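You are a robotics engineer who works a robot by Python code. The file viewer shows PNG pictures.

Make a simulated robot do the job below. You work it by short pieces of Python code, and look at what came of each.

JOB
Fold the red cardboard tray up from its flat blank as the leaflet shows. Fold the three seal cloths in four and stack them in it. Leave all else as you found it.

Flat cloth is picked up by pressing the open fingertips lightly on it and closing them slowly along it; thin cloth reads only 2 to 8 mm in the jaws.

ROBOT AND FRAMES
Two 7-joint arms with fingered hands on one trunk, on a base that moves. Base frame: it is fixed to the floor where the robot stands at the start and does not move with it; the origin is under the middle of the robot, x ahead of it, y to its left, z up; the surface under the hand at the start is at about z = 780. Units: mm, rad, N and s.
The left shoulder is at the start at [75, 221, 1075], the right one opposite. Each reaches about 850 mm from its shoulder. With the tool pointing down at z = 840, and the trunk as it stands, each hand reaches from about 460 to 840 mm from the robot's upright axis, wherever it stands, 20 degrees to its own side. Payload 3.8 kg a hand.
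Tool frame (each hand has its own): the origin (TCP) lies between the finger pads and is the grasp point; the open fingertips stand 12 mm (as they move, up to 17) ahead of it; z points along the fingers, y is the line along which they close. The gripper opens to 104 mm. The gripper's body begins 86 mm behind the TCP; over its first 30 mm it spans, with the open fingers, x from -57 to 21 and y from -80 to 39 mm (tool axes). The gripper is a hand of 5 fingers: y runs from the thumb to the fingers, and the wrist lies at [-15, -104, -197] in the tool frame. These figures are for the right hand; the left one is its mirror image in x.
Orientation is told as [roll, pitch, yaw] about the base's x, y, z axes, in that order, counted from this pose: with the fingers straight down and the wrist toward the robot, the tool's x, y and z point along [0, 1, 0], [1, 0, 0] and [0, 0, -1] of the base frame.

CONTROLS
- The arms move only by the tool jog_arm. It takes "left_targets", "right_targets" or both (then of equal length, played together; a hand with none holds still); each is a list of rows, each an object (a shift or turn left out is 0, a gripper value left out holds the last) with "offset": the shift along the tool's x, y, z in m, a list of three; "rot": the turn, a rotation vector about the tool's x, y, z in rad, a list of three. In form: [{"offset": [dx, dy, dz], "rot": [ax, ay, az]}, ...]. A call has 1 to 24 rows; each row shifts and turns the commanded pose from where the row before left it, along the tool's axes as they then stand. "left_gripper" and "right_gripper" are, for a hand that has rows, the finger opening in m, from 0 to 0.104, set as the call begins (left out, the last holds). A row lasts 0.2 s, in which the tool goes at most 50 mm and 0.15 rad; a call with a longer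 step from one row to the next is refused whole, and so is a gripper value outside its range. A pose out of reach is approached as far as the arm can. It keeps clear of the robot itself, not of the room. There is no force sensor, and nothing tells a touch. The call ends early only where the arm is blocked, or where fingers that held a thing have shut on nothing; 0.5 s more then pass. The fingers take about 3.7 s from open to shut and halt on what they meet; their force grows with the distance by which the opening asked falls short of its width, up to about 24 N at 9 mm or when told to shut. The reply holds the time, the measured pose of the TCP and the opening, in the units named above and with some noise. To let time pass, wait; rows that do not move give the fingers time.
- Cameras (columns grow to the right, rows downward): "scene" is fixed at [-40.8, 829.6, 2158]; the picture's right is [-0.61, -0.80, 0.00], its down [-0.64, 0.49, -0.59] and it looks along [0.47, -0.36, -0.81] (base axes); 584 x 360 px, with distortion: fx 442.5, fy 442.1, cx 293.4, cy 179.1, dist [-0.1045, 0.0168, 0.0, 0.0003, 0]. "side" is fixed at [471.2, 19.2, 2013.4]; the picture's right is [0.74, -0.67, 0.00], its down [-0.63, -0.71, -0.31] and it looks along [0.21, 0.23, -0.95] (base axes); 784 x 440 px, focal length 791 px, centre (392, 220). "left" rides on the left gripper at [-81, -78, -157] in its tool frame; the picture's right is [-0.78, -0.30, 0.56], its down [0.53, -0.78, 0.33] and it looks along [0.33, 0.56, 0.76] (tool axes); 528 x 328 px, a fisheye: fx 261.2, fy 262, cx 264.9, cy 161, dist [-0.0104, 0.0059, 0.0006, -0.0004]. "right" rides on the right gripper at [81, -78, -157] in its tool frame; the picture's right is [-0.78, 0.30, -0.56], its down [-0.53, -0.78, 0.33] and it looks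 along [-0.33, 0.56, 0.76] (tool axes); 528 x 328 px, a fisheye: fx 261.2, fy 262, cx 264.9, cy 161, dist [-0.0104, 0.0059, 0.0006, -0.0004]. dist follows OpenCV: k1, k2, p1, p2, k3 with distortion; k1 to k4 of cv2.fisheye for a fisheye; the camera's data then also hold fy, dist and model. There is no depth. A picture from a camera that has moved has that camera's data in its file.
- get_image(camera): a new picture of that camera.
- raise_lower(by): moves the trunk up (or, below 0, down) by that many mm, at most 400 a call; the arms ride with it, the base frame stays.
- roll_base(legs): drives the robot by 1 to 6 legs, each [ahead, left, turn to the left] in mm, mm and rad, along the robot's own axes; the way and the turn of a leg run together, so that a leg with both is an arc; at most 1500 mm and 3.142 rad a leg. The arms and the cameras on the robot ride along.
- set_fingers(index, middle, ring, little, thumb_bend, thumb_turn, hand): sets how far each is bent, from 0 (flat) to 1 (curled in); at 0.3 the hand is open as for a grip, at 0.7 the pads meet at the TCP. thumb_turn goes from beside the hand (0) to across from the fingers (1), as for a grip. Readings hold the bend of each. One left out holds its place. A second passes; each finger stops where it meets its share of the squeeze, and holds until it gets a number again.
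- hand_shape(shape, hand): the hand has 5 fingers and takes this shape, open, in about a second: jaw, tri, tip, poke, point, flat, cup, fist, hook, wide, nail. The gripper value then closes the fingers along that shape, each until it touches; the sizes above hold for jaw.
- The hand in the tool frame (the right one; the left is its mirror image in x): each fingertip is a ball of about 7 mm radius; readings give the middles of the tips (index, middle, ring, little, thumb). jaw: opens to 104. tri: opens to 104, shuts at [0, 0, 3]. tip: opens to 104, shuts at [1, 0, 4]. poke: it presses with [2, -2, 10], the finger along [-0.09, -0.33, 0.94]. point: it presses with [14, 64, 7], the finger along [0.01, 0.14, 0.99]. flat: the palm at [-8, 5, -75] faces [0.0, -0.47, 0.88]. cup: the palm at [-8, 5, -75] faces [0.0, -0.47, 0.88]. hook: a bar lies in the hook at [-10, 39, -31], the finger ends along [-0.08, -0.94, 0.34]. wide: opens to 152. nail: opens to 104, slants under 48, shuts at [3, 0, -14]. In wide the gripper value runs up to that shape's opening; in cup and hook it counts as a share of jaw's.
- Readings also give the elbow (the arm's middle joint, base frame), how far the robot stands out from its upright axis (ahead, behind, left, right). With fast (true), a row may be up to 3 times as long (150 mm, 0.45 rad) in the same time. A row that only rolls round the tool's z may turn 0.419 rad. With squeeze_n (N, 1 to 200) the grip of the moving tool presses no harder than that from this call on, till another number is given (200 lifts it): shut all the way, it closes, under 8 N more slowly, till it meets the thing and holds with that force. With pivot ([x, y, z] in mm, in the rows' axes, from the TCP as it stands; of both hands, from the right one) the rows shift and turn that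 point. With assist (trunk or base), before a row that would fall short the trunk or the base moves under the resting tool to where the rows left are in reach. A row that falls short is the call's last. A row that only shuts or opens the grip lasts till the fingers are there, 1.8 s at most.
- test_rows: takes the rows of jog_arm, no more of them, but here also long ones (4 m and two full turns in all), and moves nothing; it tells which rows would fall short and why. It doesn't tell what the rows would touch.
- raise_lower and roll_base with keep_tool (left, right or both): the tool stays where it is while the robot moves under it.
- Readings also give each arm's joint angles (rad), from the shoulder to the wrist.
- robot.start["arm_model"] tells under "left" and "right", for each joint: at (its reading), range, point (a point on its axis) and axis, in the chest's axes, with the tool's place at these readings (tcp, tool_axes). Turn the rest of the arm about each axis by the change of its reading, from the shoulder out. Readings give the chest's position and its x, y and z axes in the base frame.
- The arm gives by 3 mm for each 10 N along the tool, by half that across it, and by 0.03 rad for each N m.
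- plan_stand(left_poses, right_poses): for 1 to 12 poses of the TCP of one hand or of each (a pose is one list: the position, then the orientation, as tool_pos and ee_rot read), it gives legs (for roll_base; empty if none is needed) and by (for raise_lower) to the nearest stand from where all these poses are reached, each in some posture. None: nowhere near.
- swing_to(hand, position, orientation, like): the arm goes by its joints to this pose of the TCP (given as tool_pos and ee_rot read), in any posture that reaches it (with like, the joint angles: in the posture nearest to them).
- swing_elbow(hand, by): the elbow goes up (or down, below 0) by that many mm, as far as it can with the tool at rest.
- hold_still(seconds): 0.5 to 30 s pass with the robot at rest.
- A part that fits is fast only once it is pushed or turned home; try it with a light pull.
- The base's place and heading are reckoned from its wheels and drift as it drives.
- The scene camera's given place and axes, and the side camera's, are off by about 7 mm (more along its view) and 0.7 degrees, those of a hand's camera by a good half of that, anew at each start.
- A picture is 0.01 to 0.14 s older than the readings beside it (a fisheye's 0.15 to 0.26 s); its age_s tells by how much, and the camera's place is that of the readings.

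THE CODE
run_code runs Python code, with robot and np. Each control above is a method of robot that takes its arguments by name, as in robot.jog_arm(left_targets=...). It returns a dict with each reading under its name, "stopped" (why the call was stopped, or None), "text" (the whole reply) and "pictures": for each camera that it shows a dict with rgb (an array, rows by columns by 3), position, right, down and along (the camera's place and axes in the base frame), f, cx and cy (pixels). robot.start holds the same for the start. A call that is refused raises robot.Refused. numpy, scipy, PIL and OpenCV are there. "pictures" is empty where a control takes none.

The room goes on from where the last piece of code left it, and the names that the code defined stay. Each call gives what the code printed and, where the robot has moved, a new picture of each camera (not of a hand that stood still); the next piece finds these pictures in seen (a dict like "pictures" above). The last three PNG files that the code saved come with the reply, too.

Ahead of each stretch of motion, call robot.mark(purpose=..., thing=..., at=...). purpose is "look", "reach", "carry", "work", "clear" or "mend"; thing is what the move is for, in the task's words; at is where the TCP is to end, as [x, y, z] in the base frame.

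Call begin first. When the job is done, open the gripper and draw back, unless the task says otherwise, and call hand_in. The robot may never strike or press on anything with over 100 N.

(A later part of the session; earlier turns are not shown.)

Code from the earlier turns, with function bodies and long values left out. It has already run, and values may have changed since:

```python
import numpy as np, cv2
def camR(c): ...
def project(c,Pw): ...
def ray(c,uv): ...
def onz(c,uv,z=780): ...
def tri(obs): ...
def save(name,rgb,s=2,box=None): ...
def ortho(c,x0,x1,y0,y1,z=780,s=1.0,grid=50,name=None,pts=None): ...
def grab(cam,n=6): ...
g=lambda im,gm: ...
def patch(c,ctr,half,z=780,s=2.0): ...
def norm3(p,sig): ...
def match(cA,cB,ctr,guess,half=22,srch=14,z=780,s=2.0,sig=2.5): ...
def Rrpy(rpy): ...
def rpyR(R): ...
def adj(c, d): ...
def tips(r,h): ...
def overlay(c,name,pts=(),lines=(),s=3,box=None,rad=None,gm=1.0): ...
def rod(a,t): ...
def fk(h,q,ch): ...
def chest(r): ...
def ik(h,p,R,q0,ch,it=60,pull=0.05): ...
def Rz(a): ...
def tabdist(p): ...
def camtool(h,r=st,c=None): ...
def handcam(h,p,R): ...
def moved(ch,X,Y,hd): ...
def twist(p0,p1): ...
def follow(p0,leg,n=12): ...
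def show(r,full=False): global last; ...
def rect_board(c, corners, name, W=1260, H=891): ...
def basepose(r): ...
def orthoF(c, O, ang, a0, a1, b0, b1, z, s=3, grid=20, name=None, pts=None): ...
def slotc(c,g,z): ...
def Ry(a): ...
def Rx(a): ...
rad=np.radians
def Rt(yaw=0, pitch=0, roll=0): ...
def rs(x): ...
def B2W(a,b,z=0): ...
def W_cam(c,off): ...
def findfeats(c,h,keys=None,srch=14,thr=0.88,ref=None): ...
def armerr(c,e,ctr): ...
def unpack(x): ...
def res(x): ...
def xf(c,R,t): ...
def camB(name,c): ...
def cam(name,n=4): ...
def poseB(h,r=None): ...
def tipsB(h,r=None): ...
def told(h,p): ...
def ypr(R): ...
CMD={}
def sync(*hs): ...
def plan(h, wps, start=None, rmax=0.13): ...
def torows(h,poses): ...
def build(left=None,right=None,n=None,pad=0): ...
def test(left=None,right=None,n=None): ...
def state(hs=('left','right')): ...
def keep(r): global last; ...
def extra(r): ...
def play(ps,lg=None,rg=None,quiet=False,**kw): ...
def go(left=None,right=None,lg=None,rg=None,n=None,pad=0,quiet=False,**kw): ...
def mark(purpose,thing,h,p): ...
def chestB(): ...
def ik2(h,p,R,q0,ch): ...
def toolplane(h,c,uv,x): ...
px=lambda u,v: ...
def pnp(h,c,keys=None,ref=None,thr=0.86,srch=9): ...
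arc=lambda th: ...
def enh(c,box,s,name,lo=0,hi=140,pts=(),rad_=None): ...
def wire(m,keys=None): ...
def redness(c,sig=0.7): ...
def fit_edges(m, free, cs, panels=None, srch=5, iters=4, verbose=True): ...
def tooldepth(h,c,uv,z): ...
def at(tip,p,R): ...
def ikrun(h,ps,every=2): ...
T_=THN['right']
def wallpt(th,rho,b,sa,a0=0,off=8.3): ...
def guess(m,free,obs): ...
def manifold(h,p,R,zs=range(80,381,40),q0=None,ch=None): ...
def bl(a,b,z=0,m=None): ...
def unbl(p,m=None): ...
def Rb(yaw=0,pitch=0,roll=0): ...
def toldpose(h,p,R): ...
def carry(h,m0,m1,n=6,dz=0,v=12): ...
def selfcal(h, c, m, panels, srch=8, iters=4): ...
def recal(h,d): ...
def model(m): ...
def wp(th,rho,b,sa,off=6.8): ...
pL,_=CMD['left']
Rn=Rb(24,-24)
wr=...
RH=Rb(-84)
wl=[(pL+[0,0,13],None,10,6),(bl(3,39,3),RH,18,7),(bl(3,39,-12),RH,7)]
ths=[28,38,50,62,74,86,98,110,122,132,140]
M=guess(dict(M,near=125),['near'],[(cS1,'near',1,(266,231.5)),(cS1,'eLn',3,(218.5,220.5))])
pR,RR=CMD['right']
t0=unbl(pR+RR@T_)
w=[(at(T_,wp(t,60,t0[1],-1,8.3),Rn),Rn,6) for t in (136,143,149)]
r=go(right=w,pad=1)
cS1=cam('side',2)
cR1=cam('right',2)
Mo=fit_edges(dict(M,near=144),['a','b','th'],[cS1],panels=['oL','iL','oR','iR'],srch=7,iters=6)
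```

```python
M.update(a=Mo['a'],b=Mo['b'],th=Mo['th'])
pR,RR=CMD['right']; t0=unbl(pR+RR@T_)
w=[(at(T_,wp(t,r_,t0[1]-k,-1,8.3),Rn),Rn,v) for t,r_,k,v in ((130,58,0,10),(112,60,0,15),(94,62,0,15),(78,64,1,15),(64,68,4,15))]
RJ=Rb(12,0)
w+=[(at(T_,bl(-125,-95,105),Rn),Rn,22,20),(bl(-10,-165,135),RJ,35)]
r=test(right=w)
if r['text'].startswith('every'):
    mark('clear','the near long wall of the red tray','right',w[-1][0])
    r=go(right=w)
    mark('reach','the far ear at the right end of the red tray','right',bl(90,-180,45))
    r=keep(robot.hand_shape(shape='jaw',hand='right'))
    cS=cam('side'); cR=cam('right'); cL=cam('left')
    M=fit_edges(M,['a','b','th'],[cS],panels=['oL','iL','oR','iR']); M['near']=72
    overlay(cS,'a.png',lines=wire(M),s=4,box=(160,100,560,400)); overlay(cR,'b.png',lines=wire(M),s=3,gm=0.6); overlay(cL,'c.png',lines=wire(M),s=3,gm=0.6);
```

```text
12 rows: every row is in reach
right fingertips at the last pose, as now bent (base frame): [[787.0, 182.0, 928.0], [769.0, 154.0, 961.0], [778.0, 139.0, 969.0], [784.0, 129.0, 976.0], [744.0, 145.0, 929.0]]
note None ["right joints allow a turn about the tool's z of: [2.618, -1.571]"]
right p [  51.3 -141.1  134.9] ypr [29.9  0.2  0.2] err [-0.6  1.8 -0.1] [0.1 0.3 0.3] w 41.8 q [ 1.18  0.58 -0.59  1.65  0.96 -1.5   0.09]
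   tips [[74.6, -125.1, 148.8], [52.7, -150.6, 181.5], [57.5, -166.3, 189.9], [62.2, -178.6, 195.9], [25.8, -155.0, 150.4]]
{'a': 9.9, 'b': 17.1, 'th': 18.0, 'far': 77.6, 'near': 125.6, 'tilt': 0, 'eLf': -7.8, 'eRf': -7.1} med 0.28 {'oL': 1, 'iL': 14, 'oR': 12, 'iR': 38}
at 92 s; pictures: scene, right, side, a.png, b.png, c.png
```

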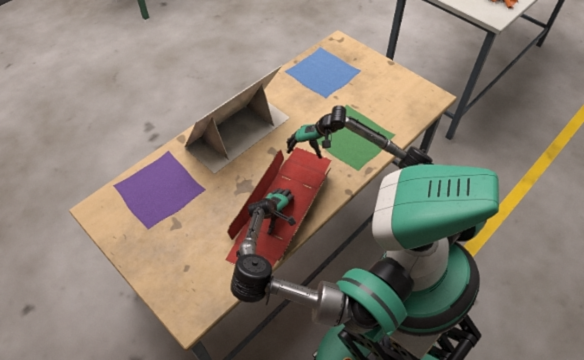

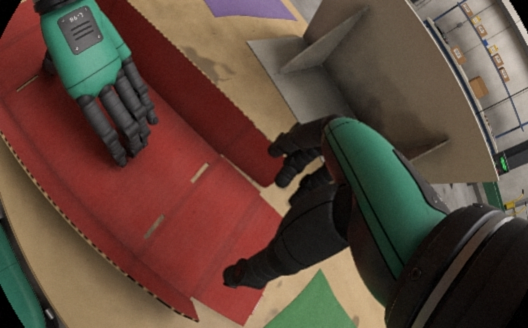

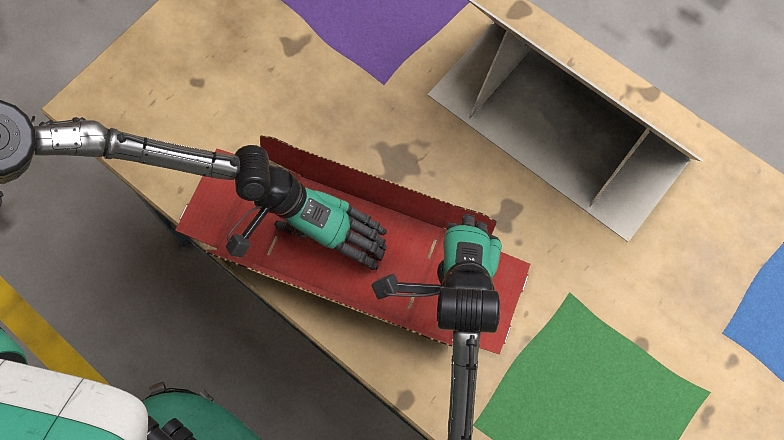

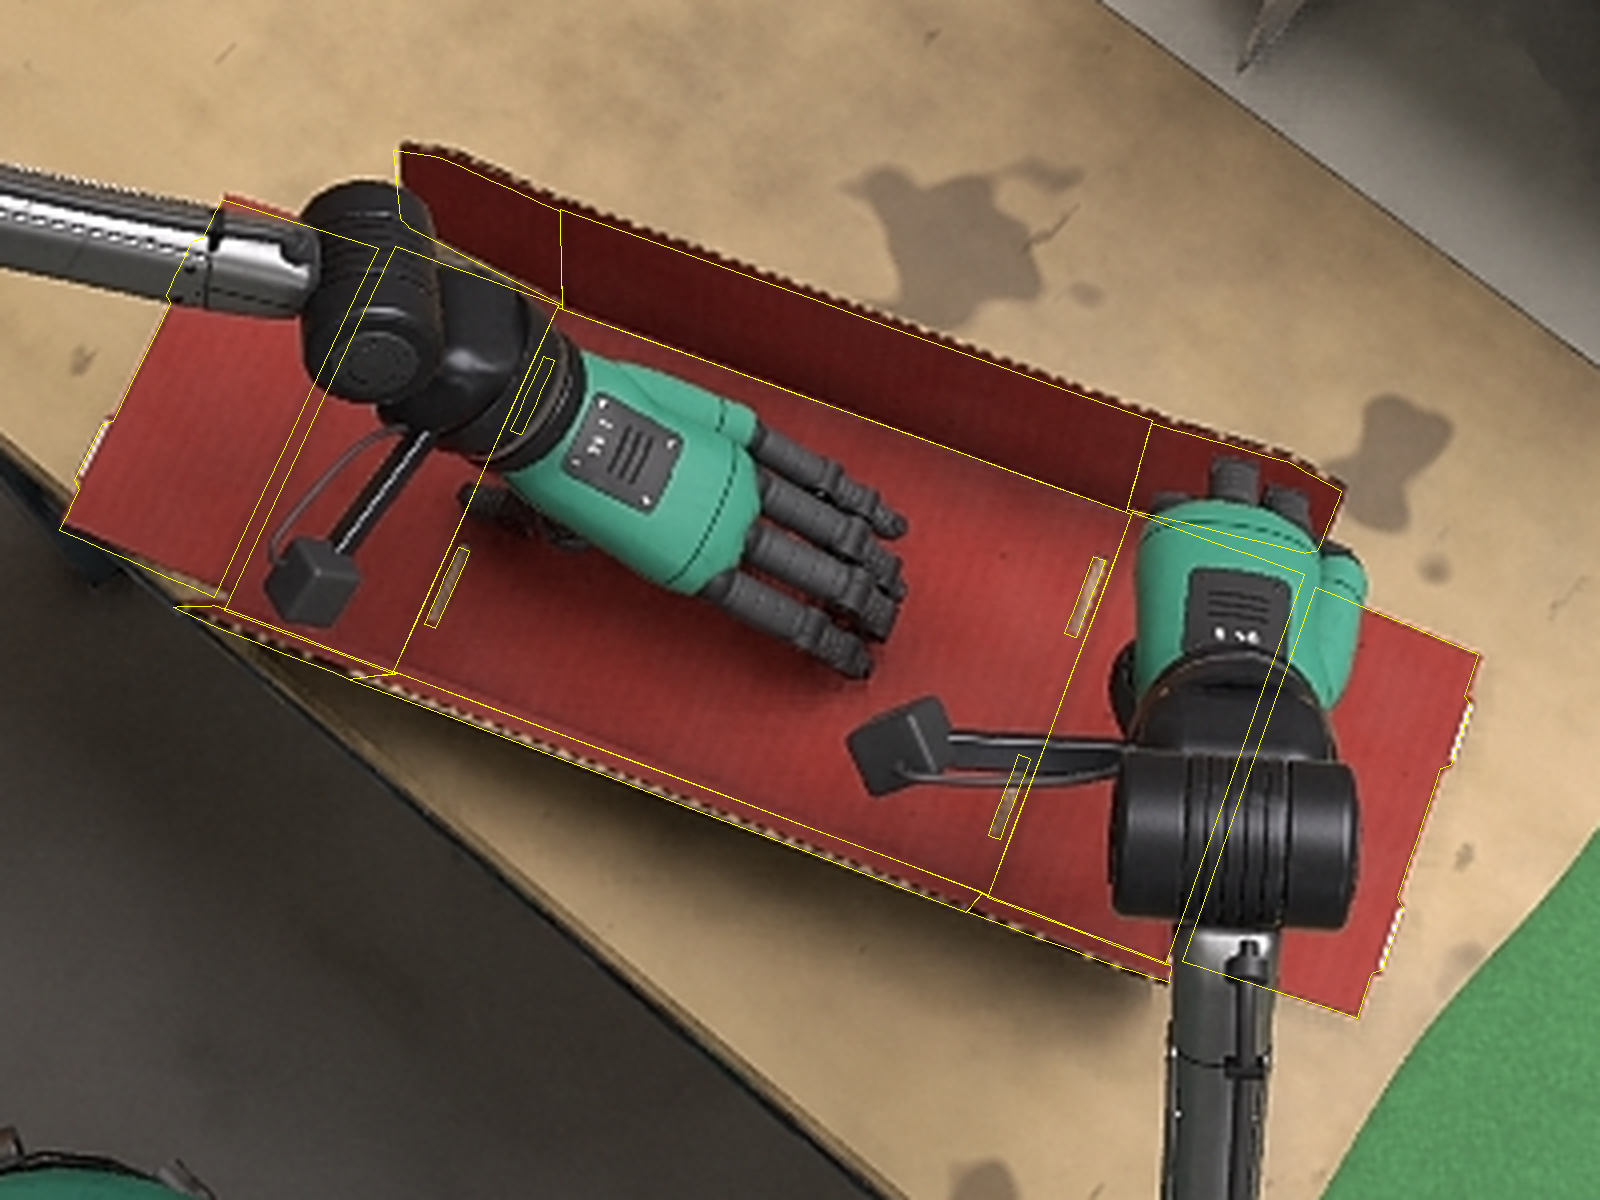

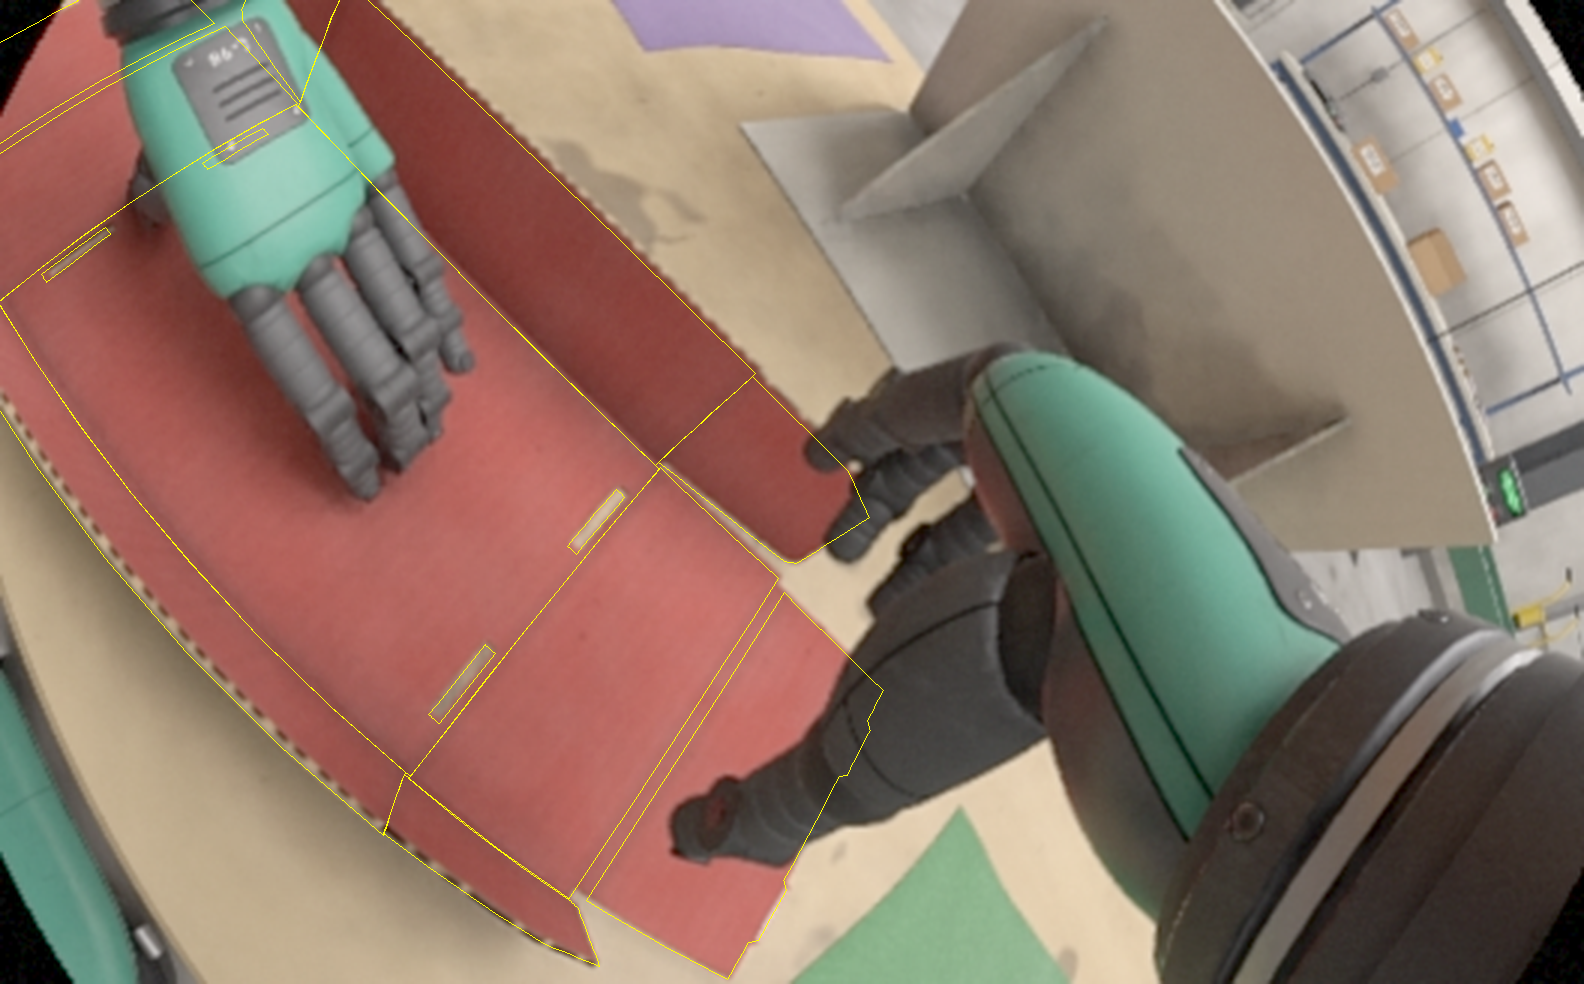

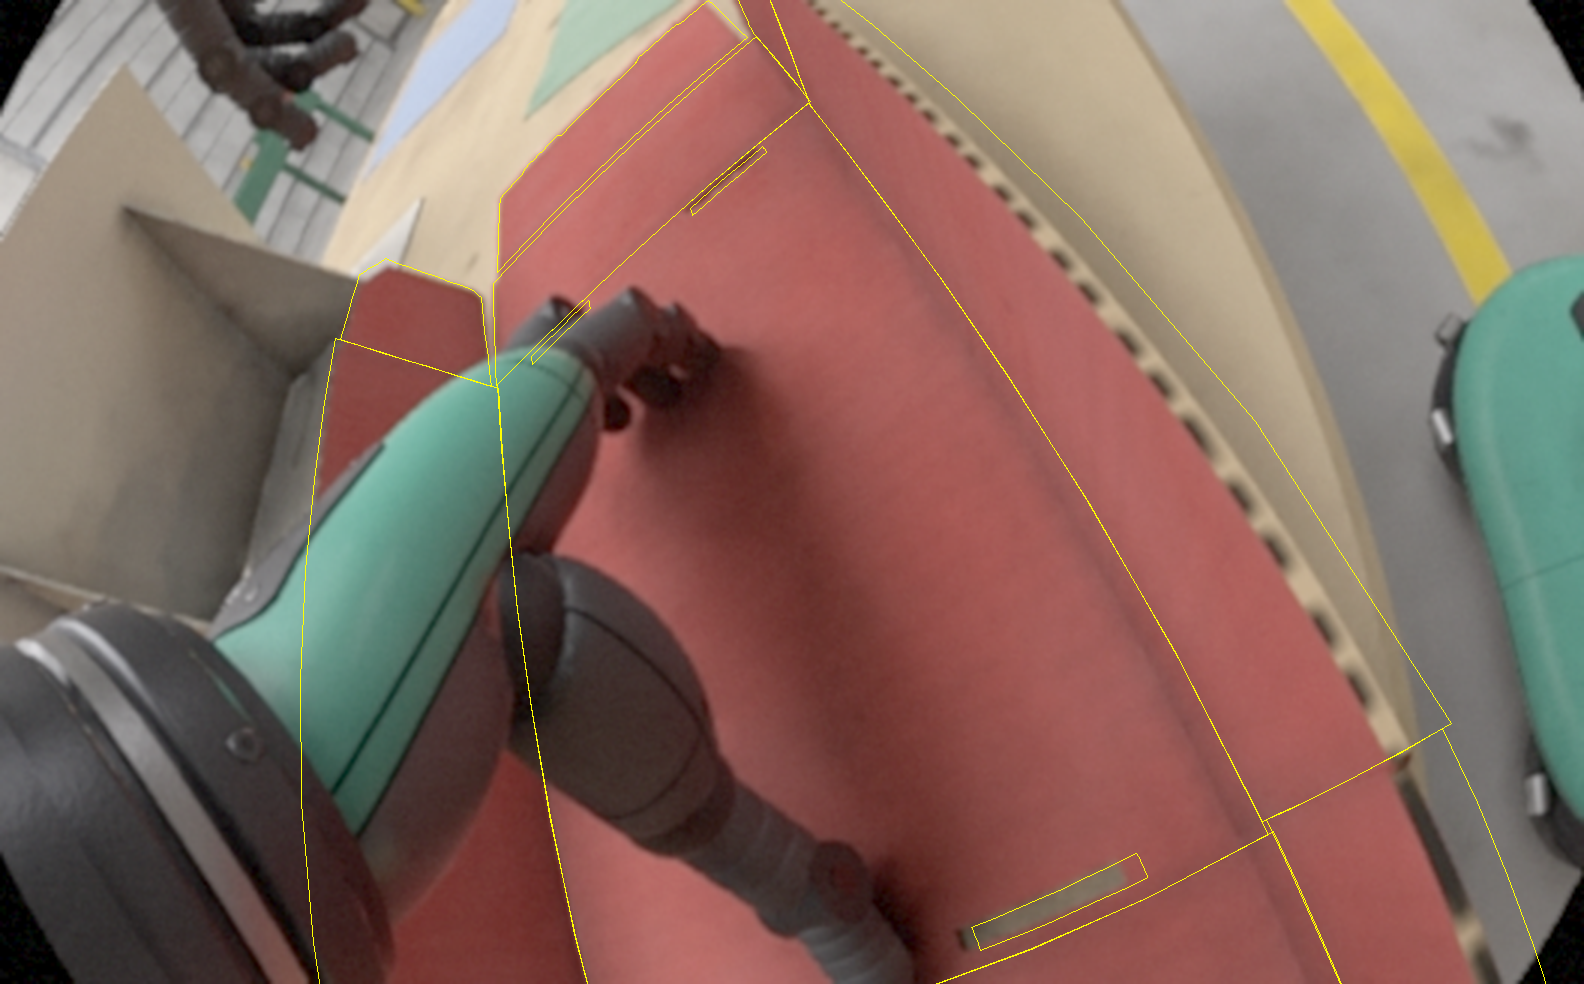

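```python
import os
print(os.getcwd(), os.listdir('.'))
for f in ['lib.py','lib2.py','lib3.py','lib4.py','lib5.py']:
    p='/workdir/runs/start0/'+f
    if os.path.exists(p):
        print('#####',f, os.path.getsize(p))
state()
print(M)
```

```text
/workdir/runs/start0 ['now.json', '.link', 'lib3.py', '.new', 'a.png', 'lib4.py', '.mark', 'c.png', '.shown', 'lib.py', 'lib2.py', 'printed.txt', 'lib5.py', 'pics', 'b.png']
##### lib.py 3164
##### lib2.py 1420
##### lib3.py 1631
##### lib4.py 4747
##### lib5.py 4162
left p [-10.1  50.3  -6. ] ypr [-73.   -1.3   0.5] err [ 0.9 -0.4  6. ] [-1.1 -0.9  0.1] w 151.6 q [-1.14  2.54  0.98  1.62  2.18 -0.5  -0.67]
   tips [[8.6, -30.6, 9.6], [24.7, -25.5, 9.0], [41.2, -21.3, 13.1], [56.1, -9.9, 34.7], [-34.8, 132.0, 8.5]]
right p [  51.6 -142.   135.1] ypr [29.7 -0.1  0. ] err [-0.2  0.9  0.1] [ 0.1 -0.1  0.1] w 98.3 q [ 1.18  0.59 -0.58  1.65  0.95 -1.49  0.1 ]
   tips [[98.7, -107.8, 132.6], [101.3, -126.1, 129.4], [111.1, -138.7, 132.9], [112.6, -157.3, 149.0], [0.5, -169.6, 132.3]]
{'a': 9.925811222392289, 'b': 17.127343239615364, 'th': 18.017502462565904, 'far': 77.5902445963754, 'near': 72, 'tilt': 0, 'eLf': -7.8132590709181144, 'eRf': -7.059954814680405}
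at 92 s; pictures: none, as the robot has not moved
```

```python
import inspect
cs=cam('side',3); cr=cam('right',2); cl=cam('left',2)
overlay(cs,'a.png',[],wire(M),s=4,box=(160,100,560,400))
overlay(cr,'b.png',[],wire(M),s=2)
overlay(cl,'c.png',[],wire(M),s=2)
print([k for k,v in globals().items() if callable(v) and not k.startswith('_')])
```

```text
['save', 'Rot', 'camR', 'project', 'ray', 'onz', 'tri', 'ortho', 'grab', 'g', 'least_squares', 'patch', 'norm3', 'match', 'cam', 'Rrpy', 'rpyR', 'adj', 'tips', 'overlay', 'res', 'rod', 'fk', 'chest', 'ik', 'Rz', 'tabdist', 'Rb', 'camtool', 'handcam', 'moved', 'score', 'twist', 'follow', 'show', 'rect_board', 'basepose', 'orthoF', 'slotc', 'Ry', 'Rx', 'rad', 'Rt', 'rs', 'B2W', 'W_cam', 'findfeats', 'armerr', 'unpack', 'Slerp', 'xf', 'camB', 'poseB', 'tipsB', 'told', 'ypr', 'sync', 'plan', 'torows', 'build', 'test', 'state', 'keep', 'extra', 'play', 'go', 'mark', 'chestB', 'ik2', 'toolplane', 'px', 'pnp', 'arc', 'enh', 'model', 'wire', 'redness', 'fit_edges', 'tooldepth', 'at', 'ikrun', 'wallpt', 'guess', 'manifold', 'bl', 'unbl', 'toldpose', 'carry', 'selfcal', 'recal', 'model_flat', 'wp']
at 92 s; pictures: a.png, b.png, c.png
```

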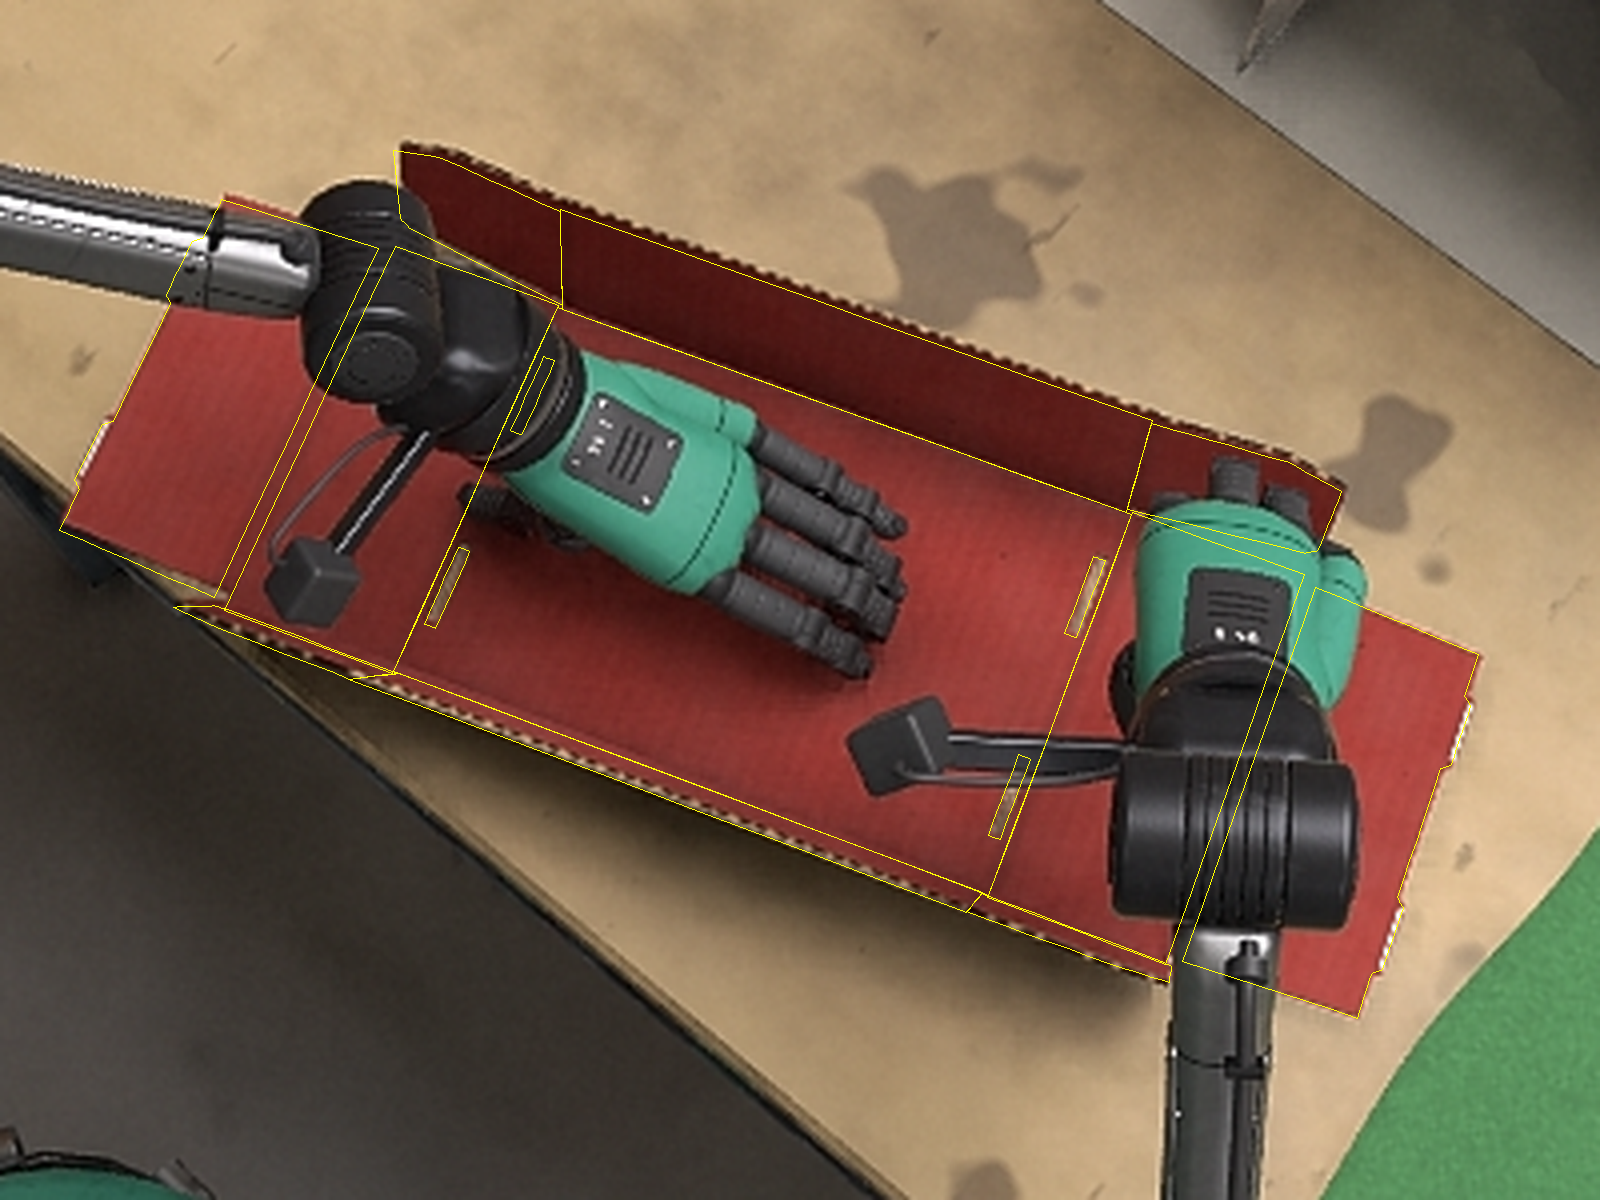

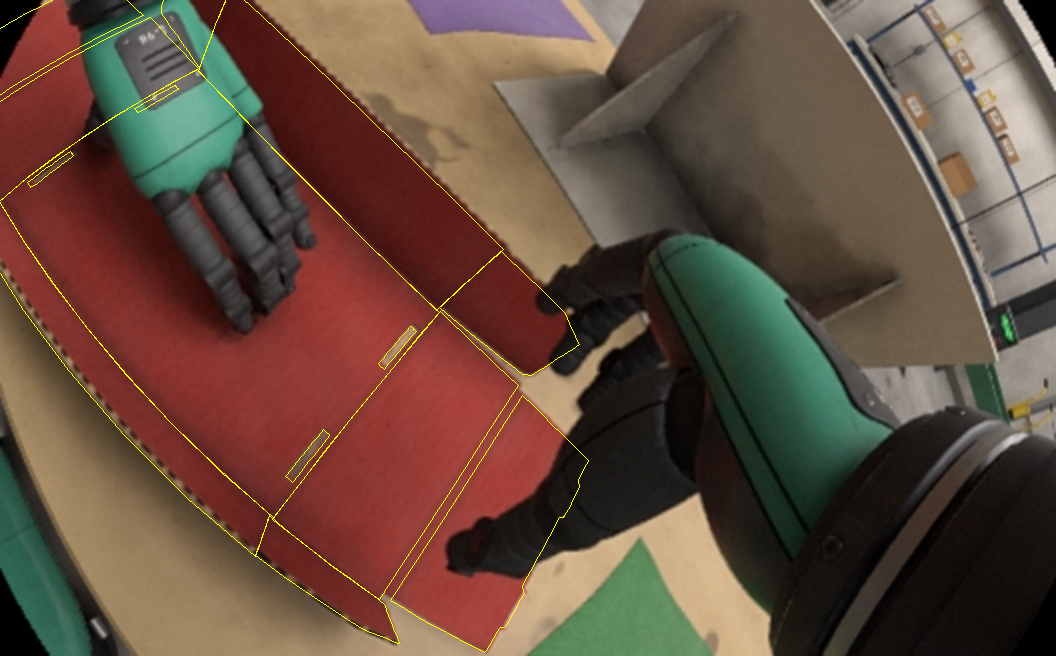

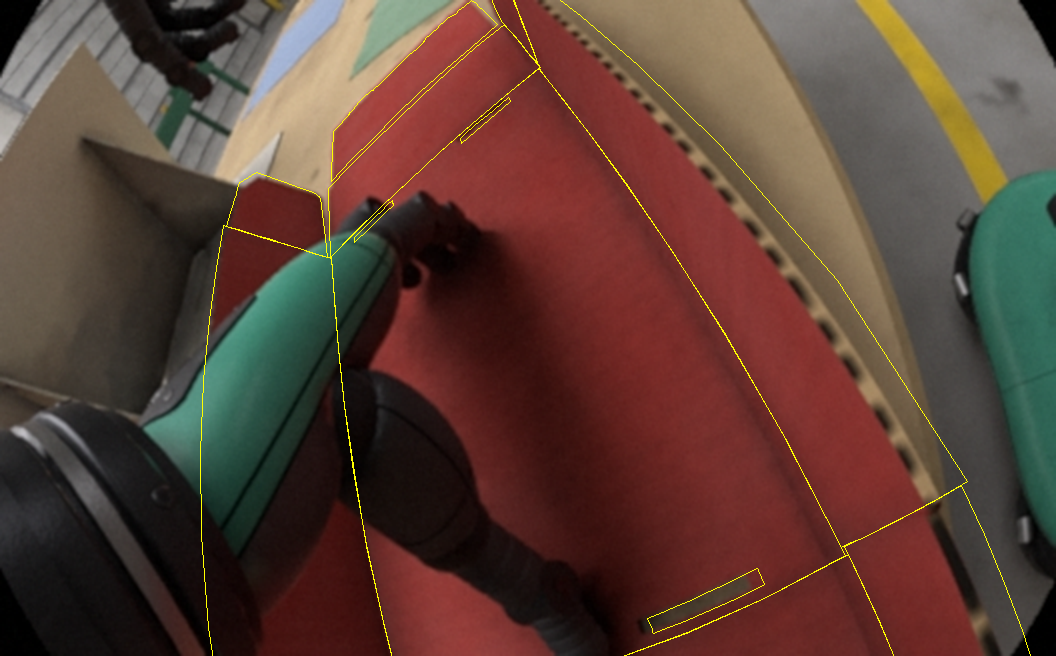

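```python
M=fit_edges({**M,'near':75},['a','b','th','far','near','eRf','eRn','eLf','eLn'],[cs,cr],srch=4)
def earpt(side,end,eps,l,h,off=0.,m=None):
    # point in the blank frame: l from the ear's hinge, h up the wall, off from its outer face
    m=m or M; sa=1 if side=='far' else -1; sb=1 if end=='L' else -1; t=rad(m[side]); e=rad(eps)
    u=np.array([sa*np.cos(t),0,np.sin(t)]); n=np.array([-sa*np.sin(t),0,np.cos(t)]); eb=np.array([0,sb,0.])
    d=eb*np.cos(e)+n*np.sin(e); mo=eb*np.sin(e)-n*np.cos(e)
    return np.array([84.5*sa,125.5*sb,1.5])+u*h+d*l+mo*off
IX50=np.array([5.4,31.4,5.])
R=Rb(10,0)
W=[(at(IX50,bl(128,-176,92),R),R,30,25),(at(IX50,bl(123,-178,42),R),R,22,12)]
for e in (5,25,45,65,85,105,122,138):
    q=earpt('far','R',e,52,40-8*np.sin(rad(e)),7); W.append((at(IX50,bl(*q),R),R,16)); print(e,np.round(q,1))
test(right=W)
```

```text
{'a': 11.6, 'b': 17.6, 'th': 17.8, 'far': 76.8, 'near': 72.9, 'tilt': 0, 'eLf': -8.2, 'eRf': -7.7, 'eRn': -1.4, 'eLn': 0.0} med 0.24 {'base': 2, 'far': 98, 'eLf': 21, 'eRf': 29, 'eLn': 4, 'eRn': 22, 'oL': 10, 'iL': 17, 'oR': 25, 'iR': 63, 'near': 5}
5 [  95.9 -177.9   39.2]
25 [  77.7 -175.6   40.7]
45 [  61.4 -167.2   42.2]
65 [  49.  -153.8   43.5]
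85 [  42.  -137.    44.4]
105 [  41.2 -118.8   44.8]
122 [  45.6 -103.9   44.8]
138 [ 53.5 -91.5  44.4]
16 rows: every row is in reach
right fingertips at the last pose, as now bent (base frame): [[810.0, 275.0, 826.0], [816.0, 257.0, 824.0], [826.0, 246.0, 827.0], [831.0, 229.0, 843.0], [721.0, 199.0, 827.0]]
at 92 s; pictures: scene, side
```

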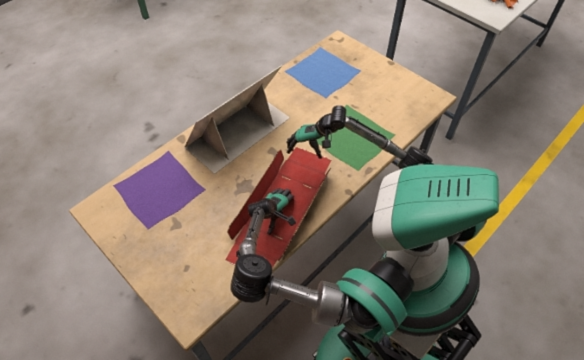

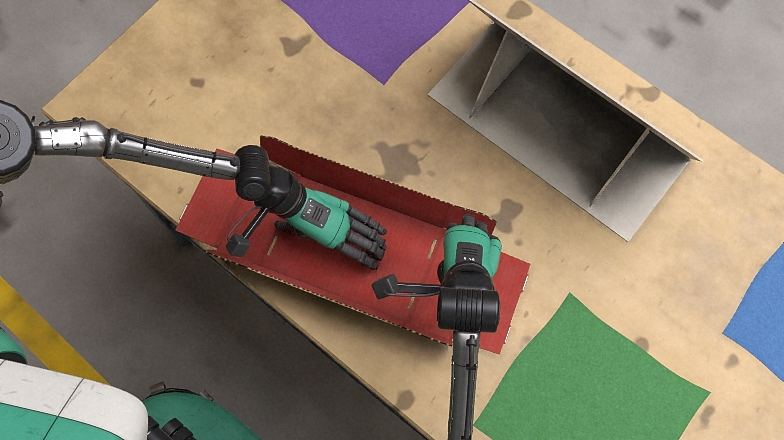

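```python
W[0]=(W[0][0],R,20,25); W[1]=(W[1][0],R,18,12)
mark('work','far ear of the red tray, right end','right',W[-2][0])
go(right=W[:-1],rg=50,pad=1)
cs=cam('side',2); cr=cam('right',2); cl=cam('left',1)
M1={**M,'eRf':122}
overlay(cs,'a.png',[],wire(M1),s=4,box=(260,140,560,400))
overlay(cr,'b.png',[],wire(M1),s=2)
overlay(cl,'c.png',[],wire(M1),s=2)
```

```text
note None ["right joints allow a turn about the tool's z of: [2.269, -1.571]"]
right p [ 61.2 -86.1  50. ] ypr [27.9  0.  -0.2] err [-0.3  0.6  0.3] [-0.2 -0.1  0. ] w 49.3 q [ 1.08  0.48 -0.7   1.59  0.77 -1.34  0.18]
   tips [[85.7, -66.6, 46.3], [94.3, -80.7, 46.5], [103.7, -95.3, 50.7], [112.4, -107.5, 62.7], [32.0, -101.2, 47.0]]
at 97 s; pictures: scene, right, side, a.png, b.png, c.png
```

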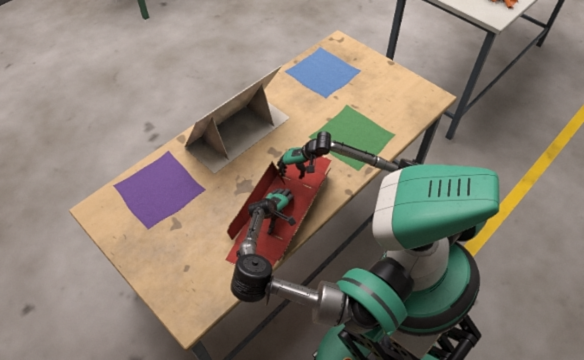

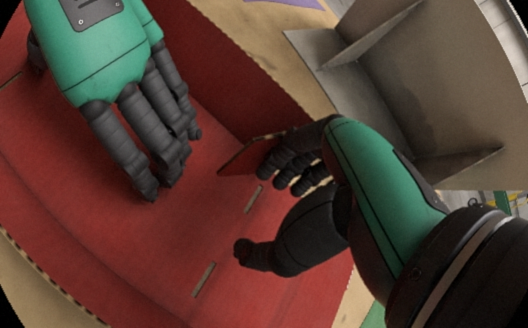

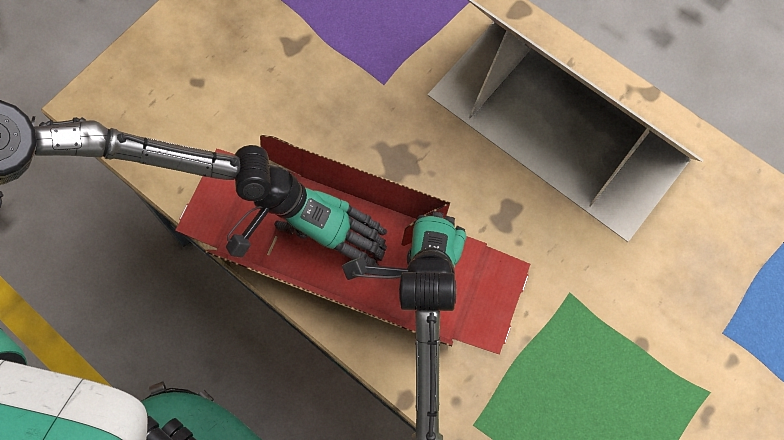

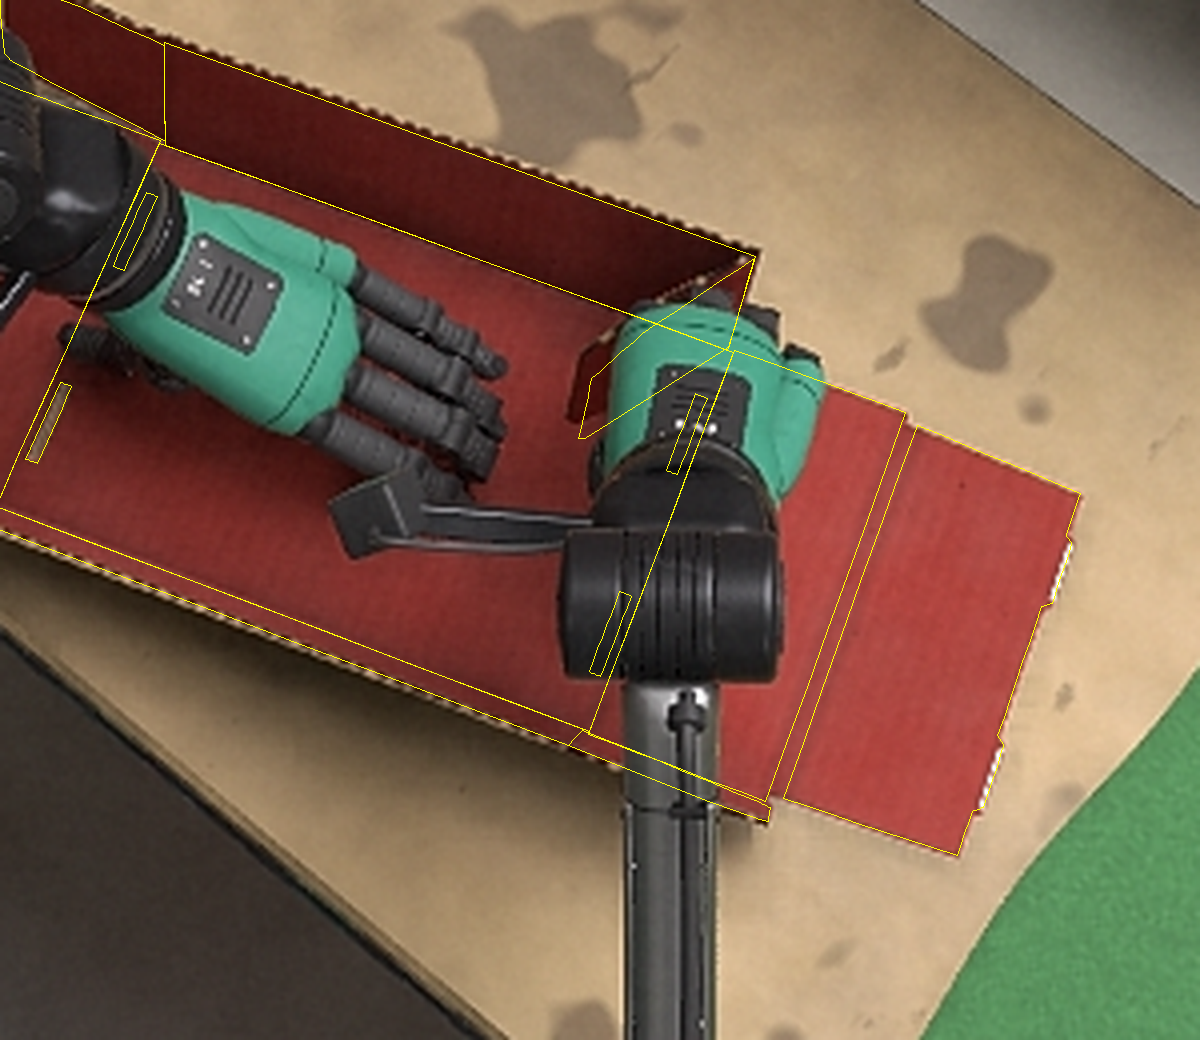

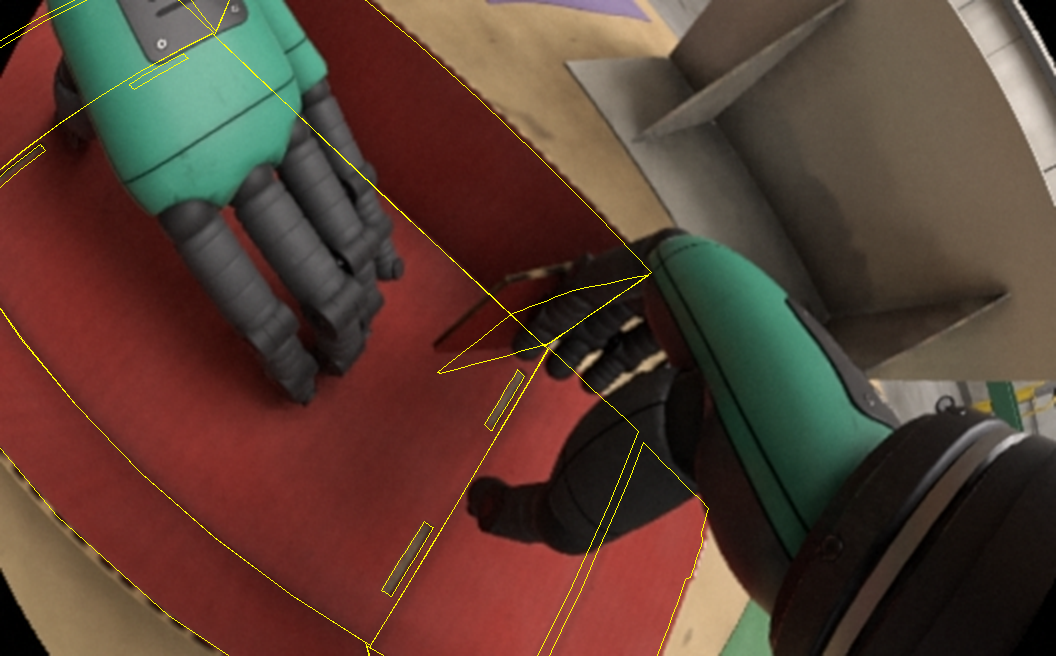

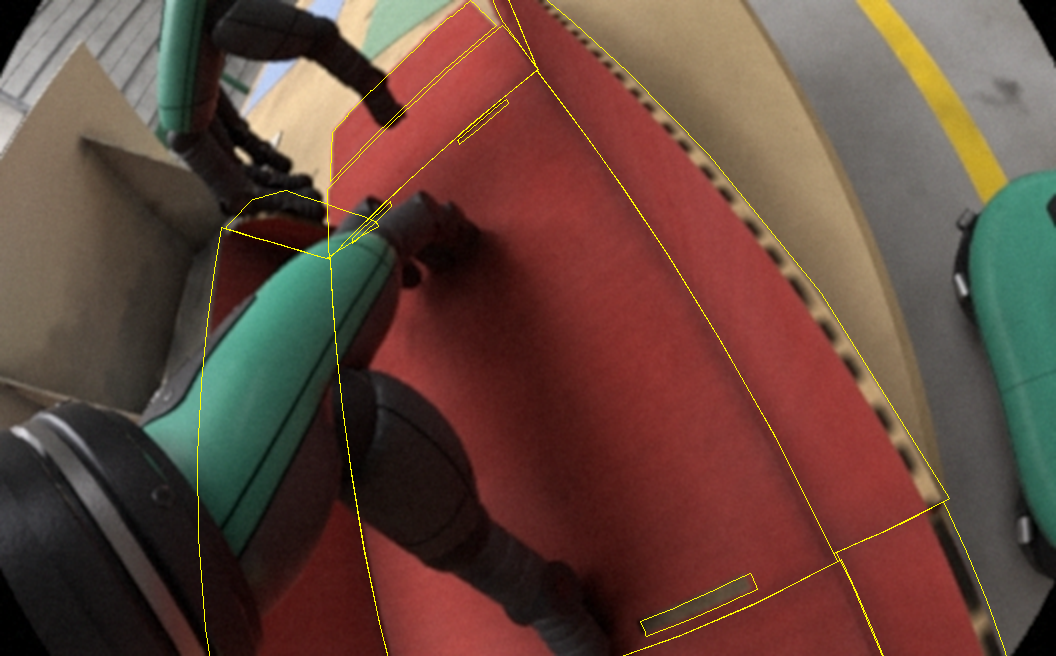

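```python
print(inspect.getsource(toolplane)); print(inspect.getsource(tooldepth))
im=np.asarray(cr['rgb'],np.float32); 
save(cv2.resize((np.clip((im[90:300,220:400]/255)**0.55,0,1)*255).astype(np.uint8),None,fx=6,fy=6,interpolation=cv2.INTER_CUBIC),'a.png')
im=np.asarray(cl['rgb'],np.float32); 
save(cv2.resize((np.clip((im[0:130,60:230]/255)**0.55,0,1)*255).astype(np.uint8),None,fx=7,fy=7,interpolation=cv2.INTER_CUBIC),'b.png')
print(last['text'])
```

```text
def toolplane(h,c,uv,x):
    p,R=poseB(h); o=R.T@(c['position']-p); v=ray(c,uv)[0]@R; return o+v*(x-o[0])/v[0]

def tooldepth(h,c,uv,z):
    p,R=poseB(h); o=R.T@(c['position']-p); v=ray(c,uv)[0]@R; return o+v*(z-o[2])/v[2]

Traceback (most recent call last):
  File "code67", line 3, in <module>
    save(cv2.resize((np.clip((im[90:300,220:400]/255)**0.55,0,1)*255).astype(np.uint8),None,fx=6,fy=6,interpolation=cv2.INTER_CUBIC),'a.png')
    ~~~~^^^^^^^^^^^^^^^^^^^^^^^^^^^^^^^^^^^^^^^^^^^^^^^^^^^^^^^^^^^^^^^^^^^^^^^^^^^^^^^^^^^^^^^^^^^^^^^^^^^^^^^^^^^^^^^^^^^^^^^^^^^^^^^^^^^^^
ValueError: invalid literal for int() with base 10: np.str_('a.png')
at 97 s; pictures: none, as the robot has not moved
```

```python
from PIL import Image
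def crop(c,name,box,s=6,gm=0.6):
    im=np.asarray(c['rgb'],np.float32)[box[1]:box[3],box[0]:box[2]]
    Image.fromarray(cv2.resize((np.clip((np.clip(im,0,255)/255)**gm,0,1)*255).astype(np.uint8),None,fx=s,fy=s,interpolation=cv2.INTER_CUBIC)).save(name)
crop(cr,'a.png',(220,90,400,300),6,0.55); crop(cl,'b.png',(60,0,230,130),7,0.55)
print(last['text'])
```

```text
clock: 96.7
left_tool_pos: [661.9, 343.4, 769.8]
left_ee_rot: [0.009, -0.021, -1.096]
left_gripper_width: 151.6
left_shape: wide
left_bend: [0.14, 0.16, 0.12, 0.0, 0.0, 1.0]
left_fingertips: [[-5.6, 83.2, -13.7], [11.2, 83.0, -13.0], [28.3, 83.9, -16.9], [46.1, 77.8, -38.5], [0.4, -85.0, -16.5]]
left_joint angles: [-1.14, 2.541, 0.977, 1.614, 2.18, -0.494, -0.674]
left_elbow: [390.2, 624.9, 1111.1]
right_tool_pos: [766.7, 219.7, 829.2]
right_ee_rot: [-0.004, 0.0, 0.665]
right_gripper_width: 49.3
right_shape: jaw
right_bend: [0.51, 0.51, 0.51, 0.51, 0.51, 1.0]
right_fingertips: [[5.8, 30.7, 3.7], [-10.7, 31.8, 3.6], [-28.0, 33.3, -0.5], [-42.9, 35.2, -12.5], [0.3, -32.9, 3.0]]
right_joint angles: [1.077, 0.476, -0.702, 1.592, 0.77, -1.337, 0.18]
right_elbow: [473.8, -74.1, 915.0]
right joints allow a turn about the tool's z of: [2.269, -1.571]
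trunk travel left (down, up): [-161.0, 295.0]
robot x, y, heading: [127.5, 206.8, 0.171]
stands out: [700.0, 380.0, 440.0, 420.0]
chest position: [164.2, 215.4, 1084.7]
chest axes: [[0.9603, 0.1651, -0.2247], [-0.1695, 0.9855, 0.0], [0.2215, 0.0381, 0.9744]]
at 97 s; pictures: a.png, b.png
```

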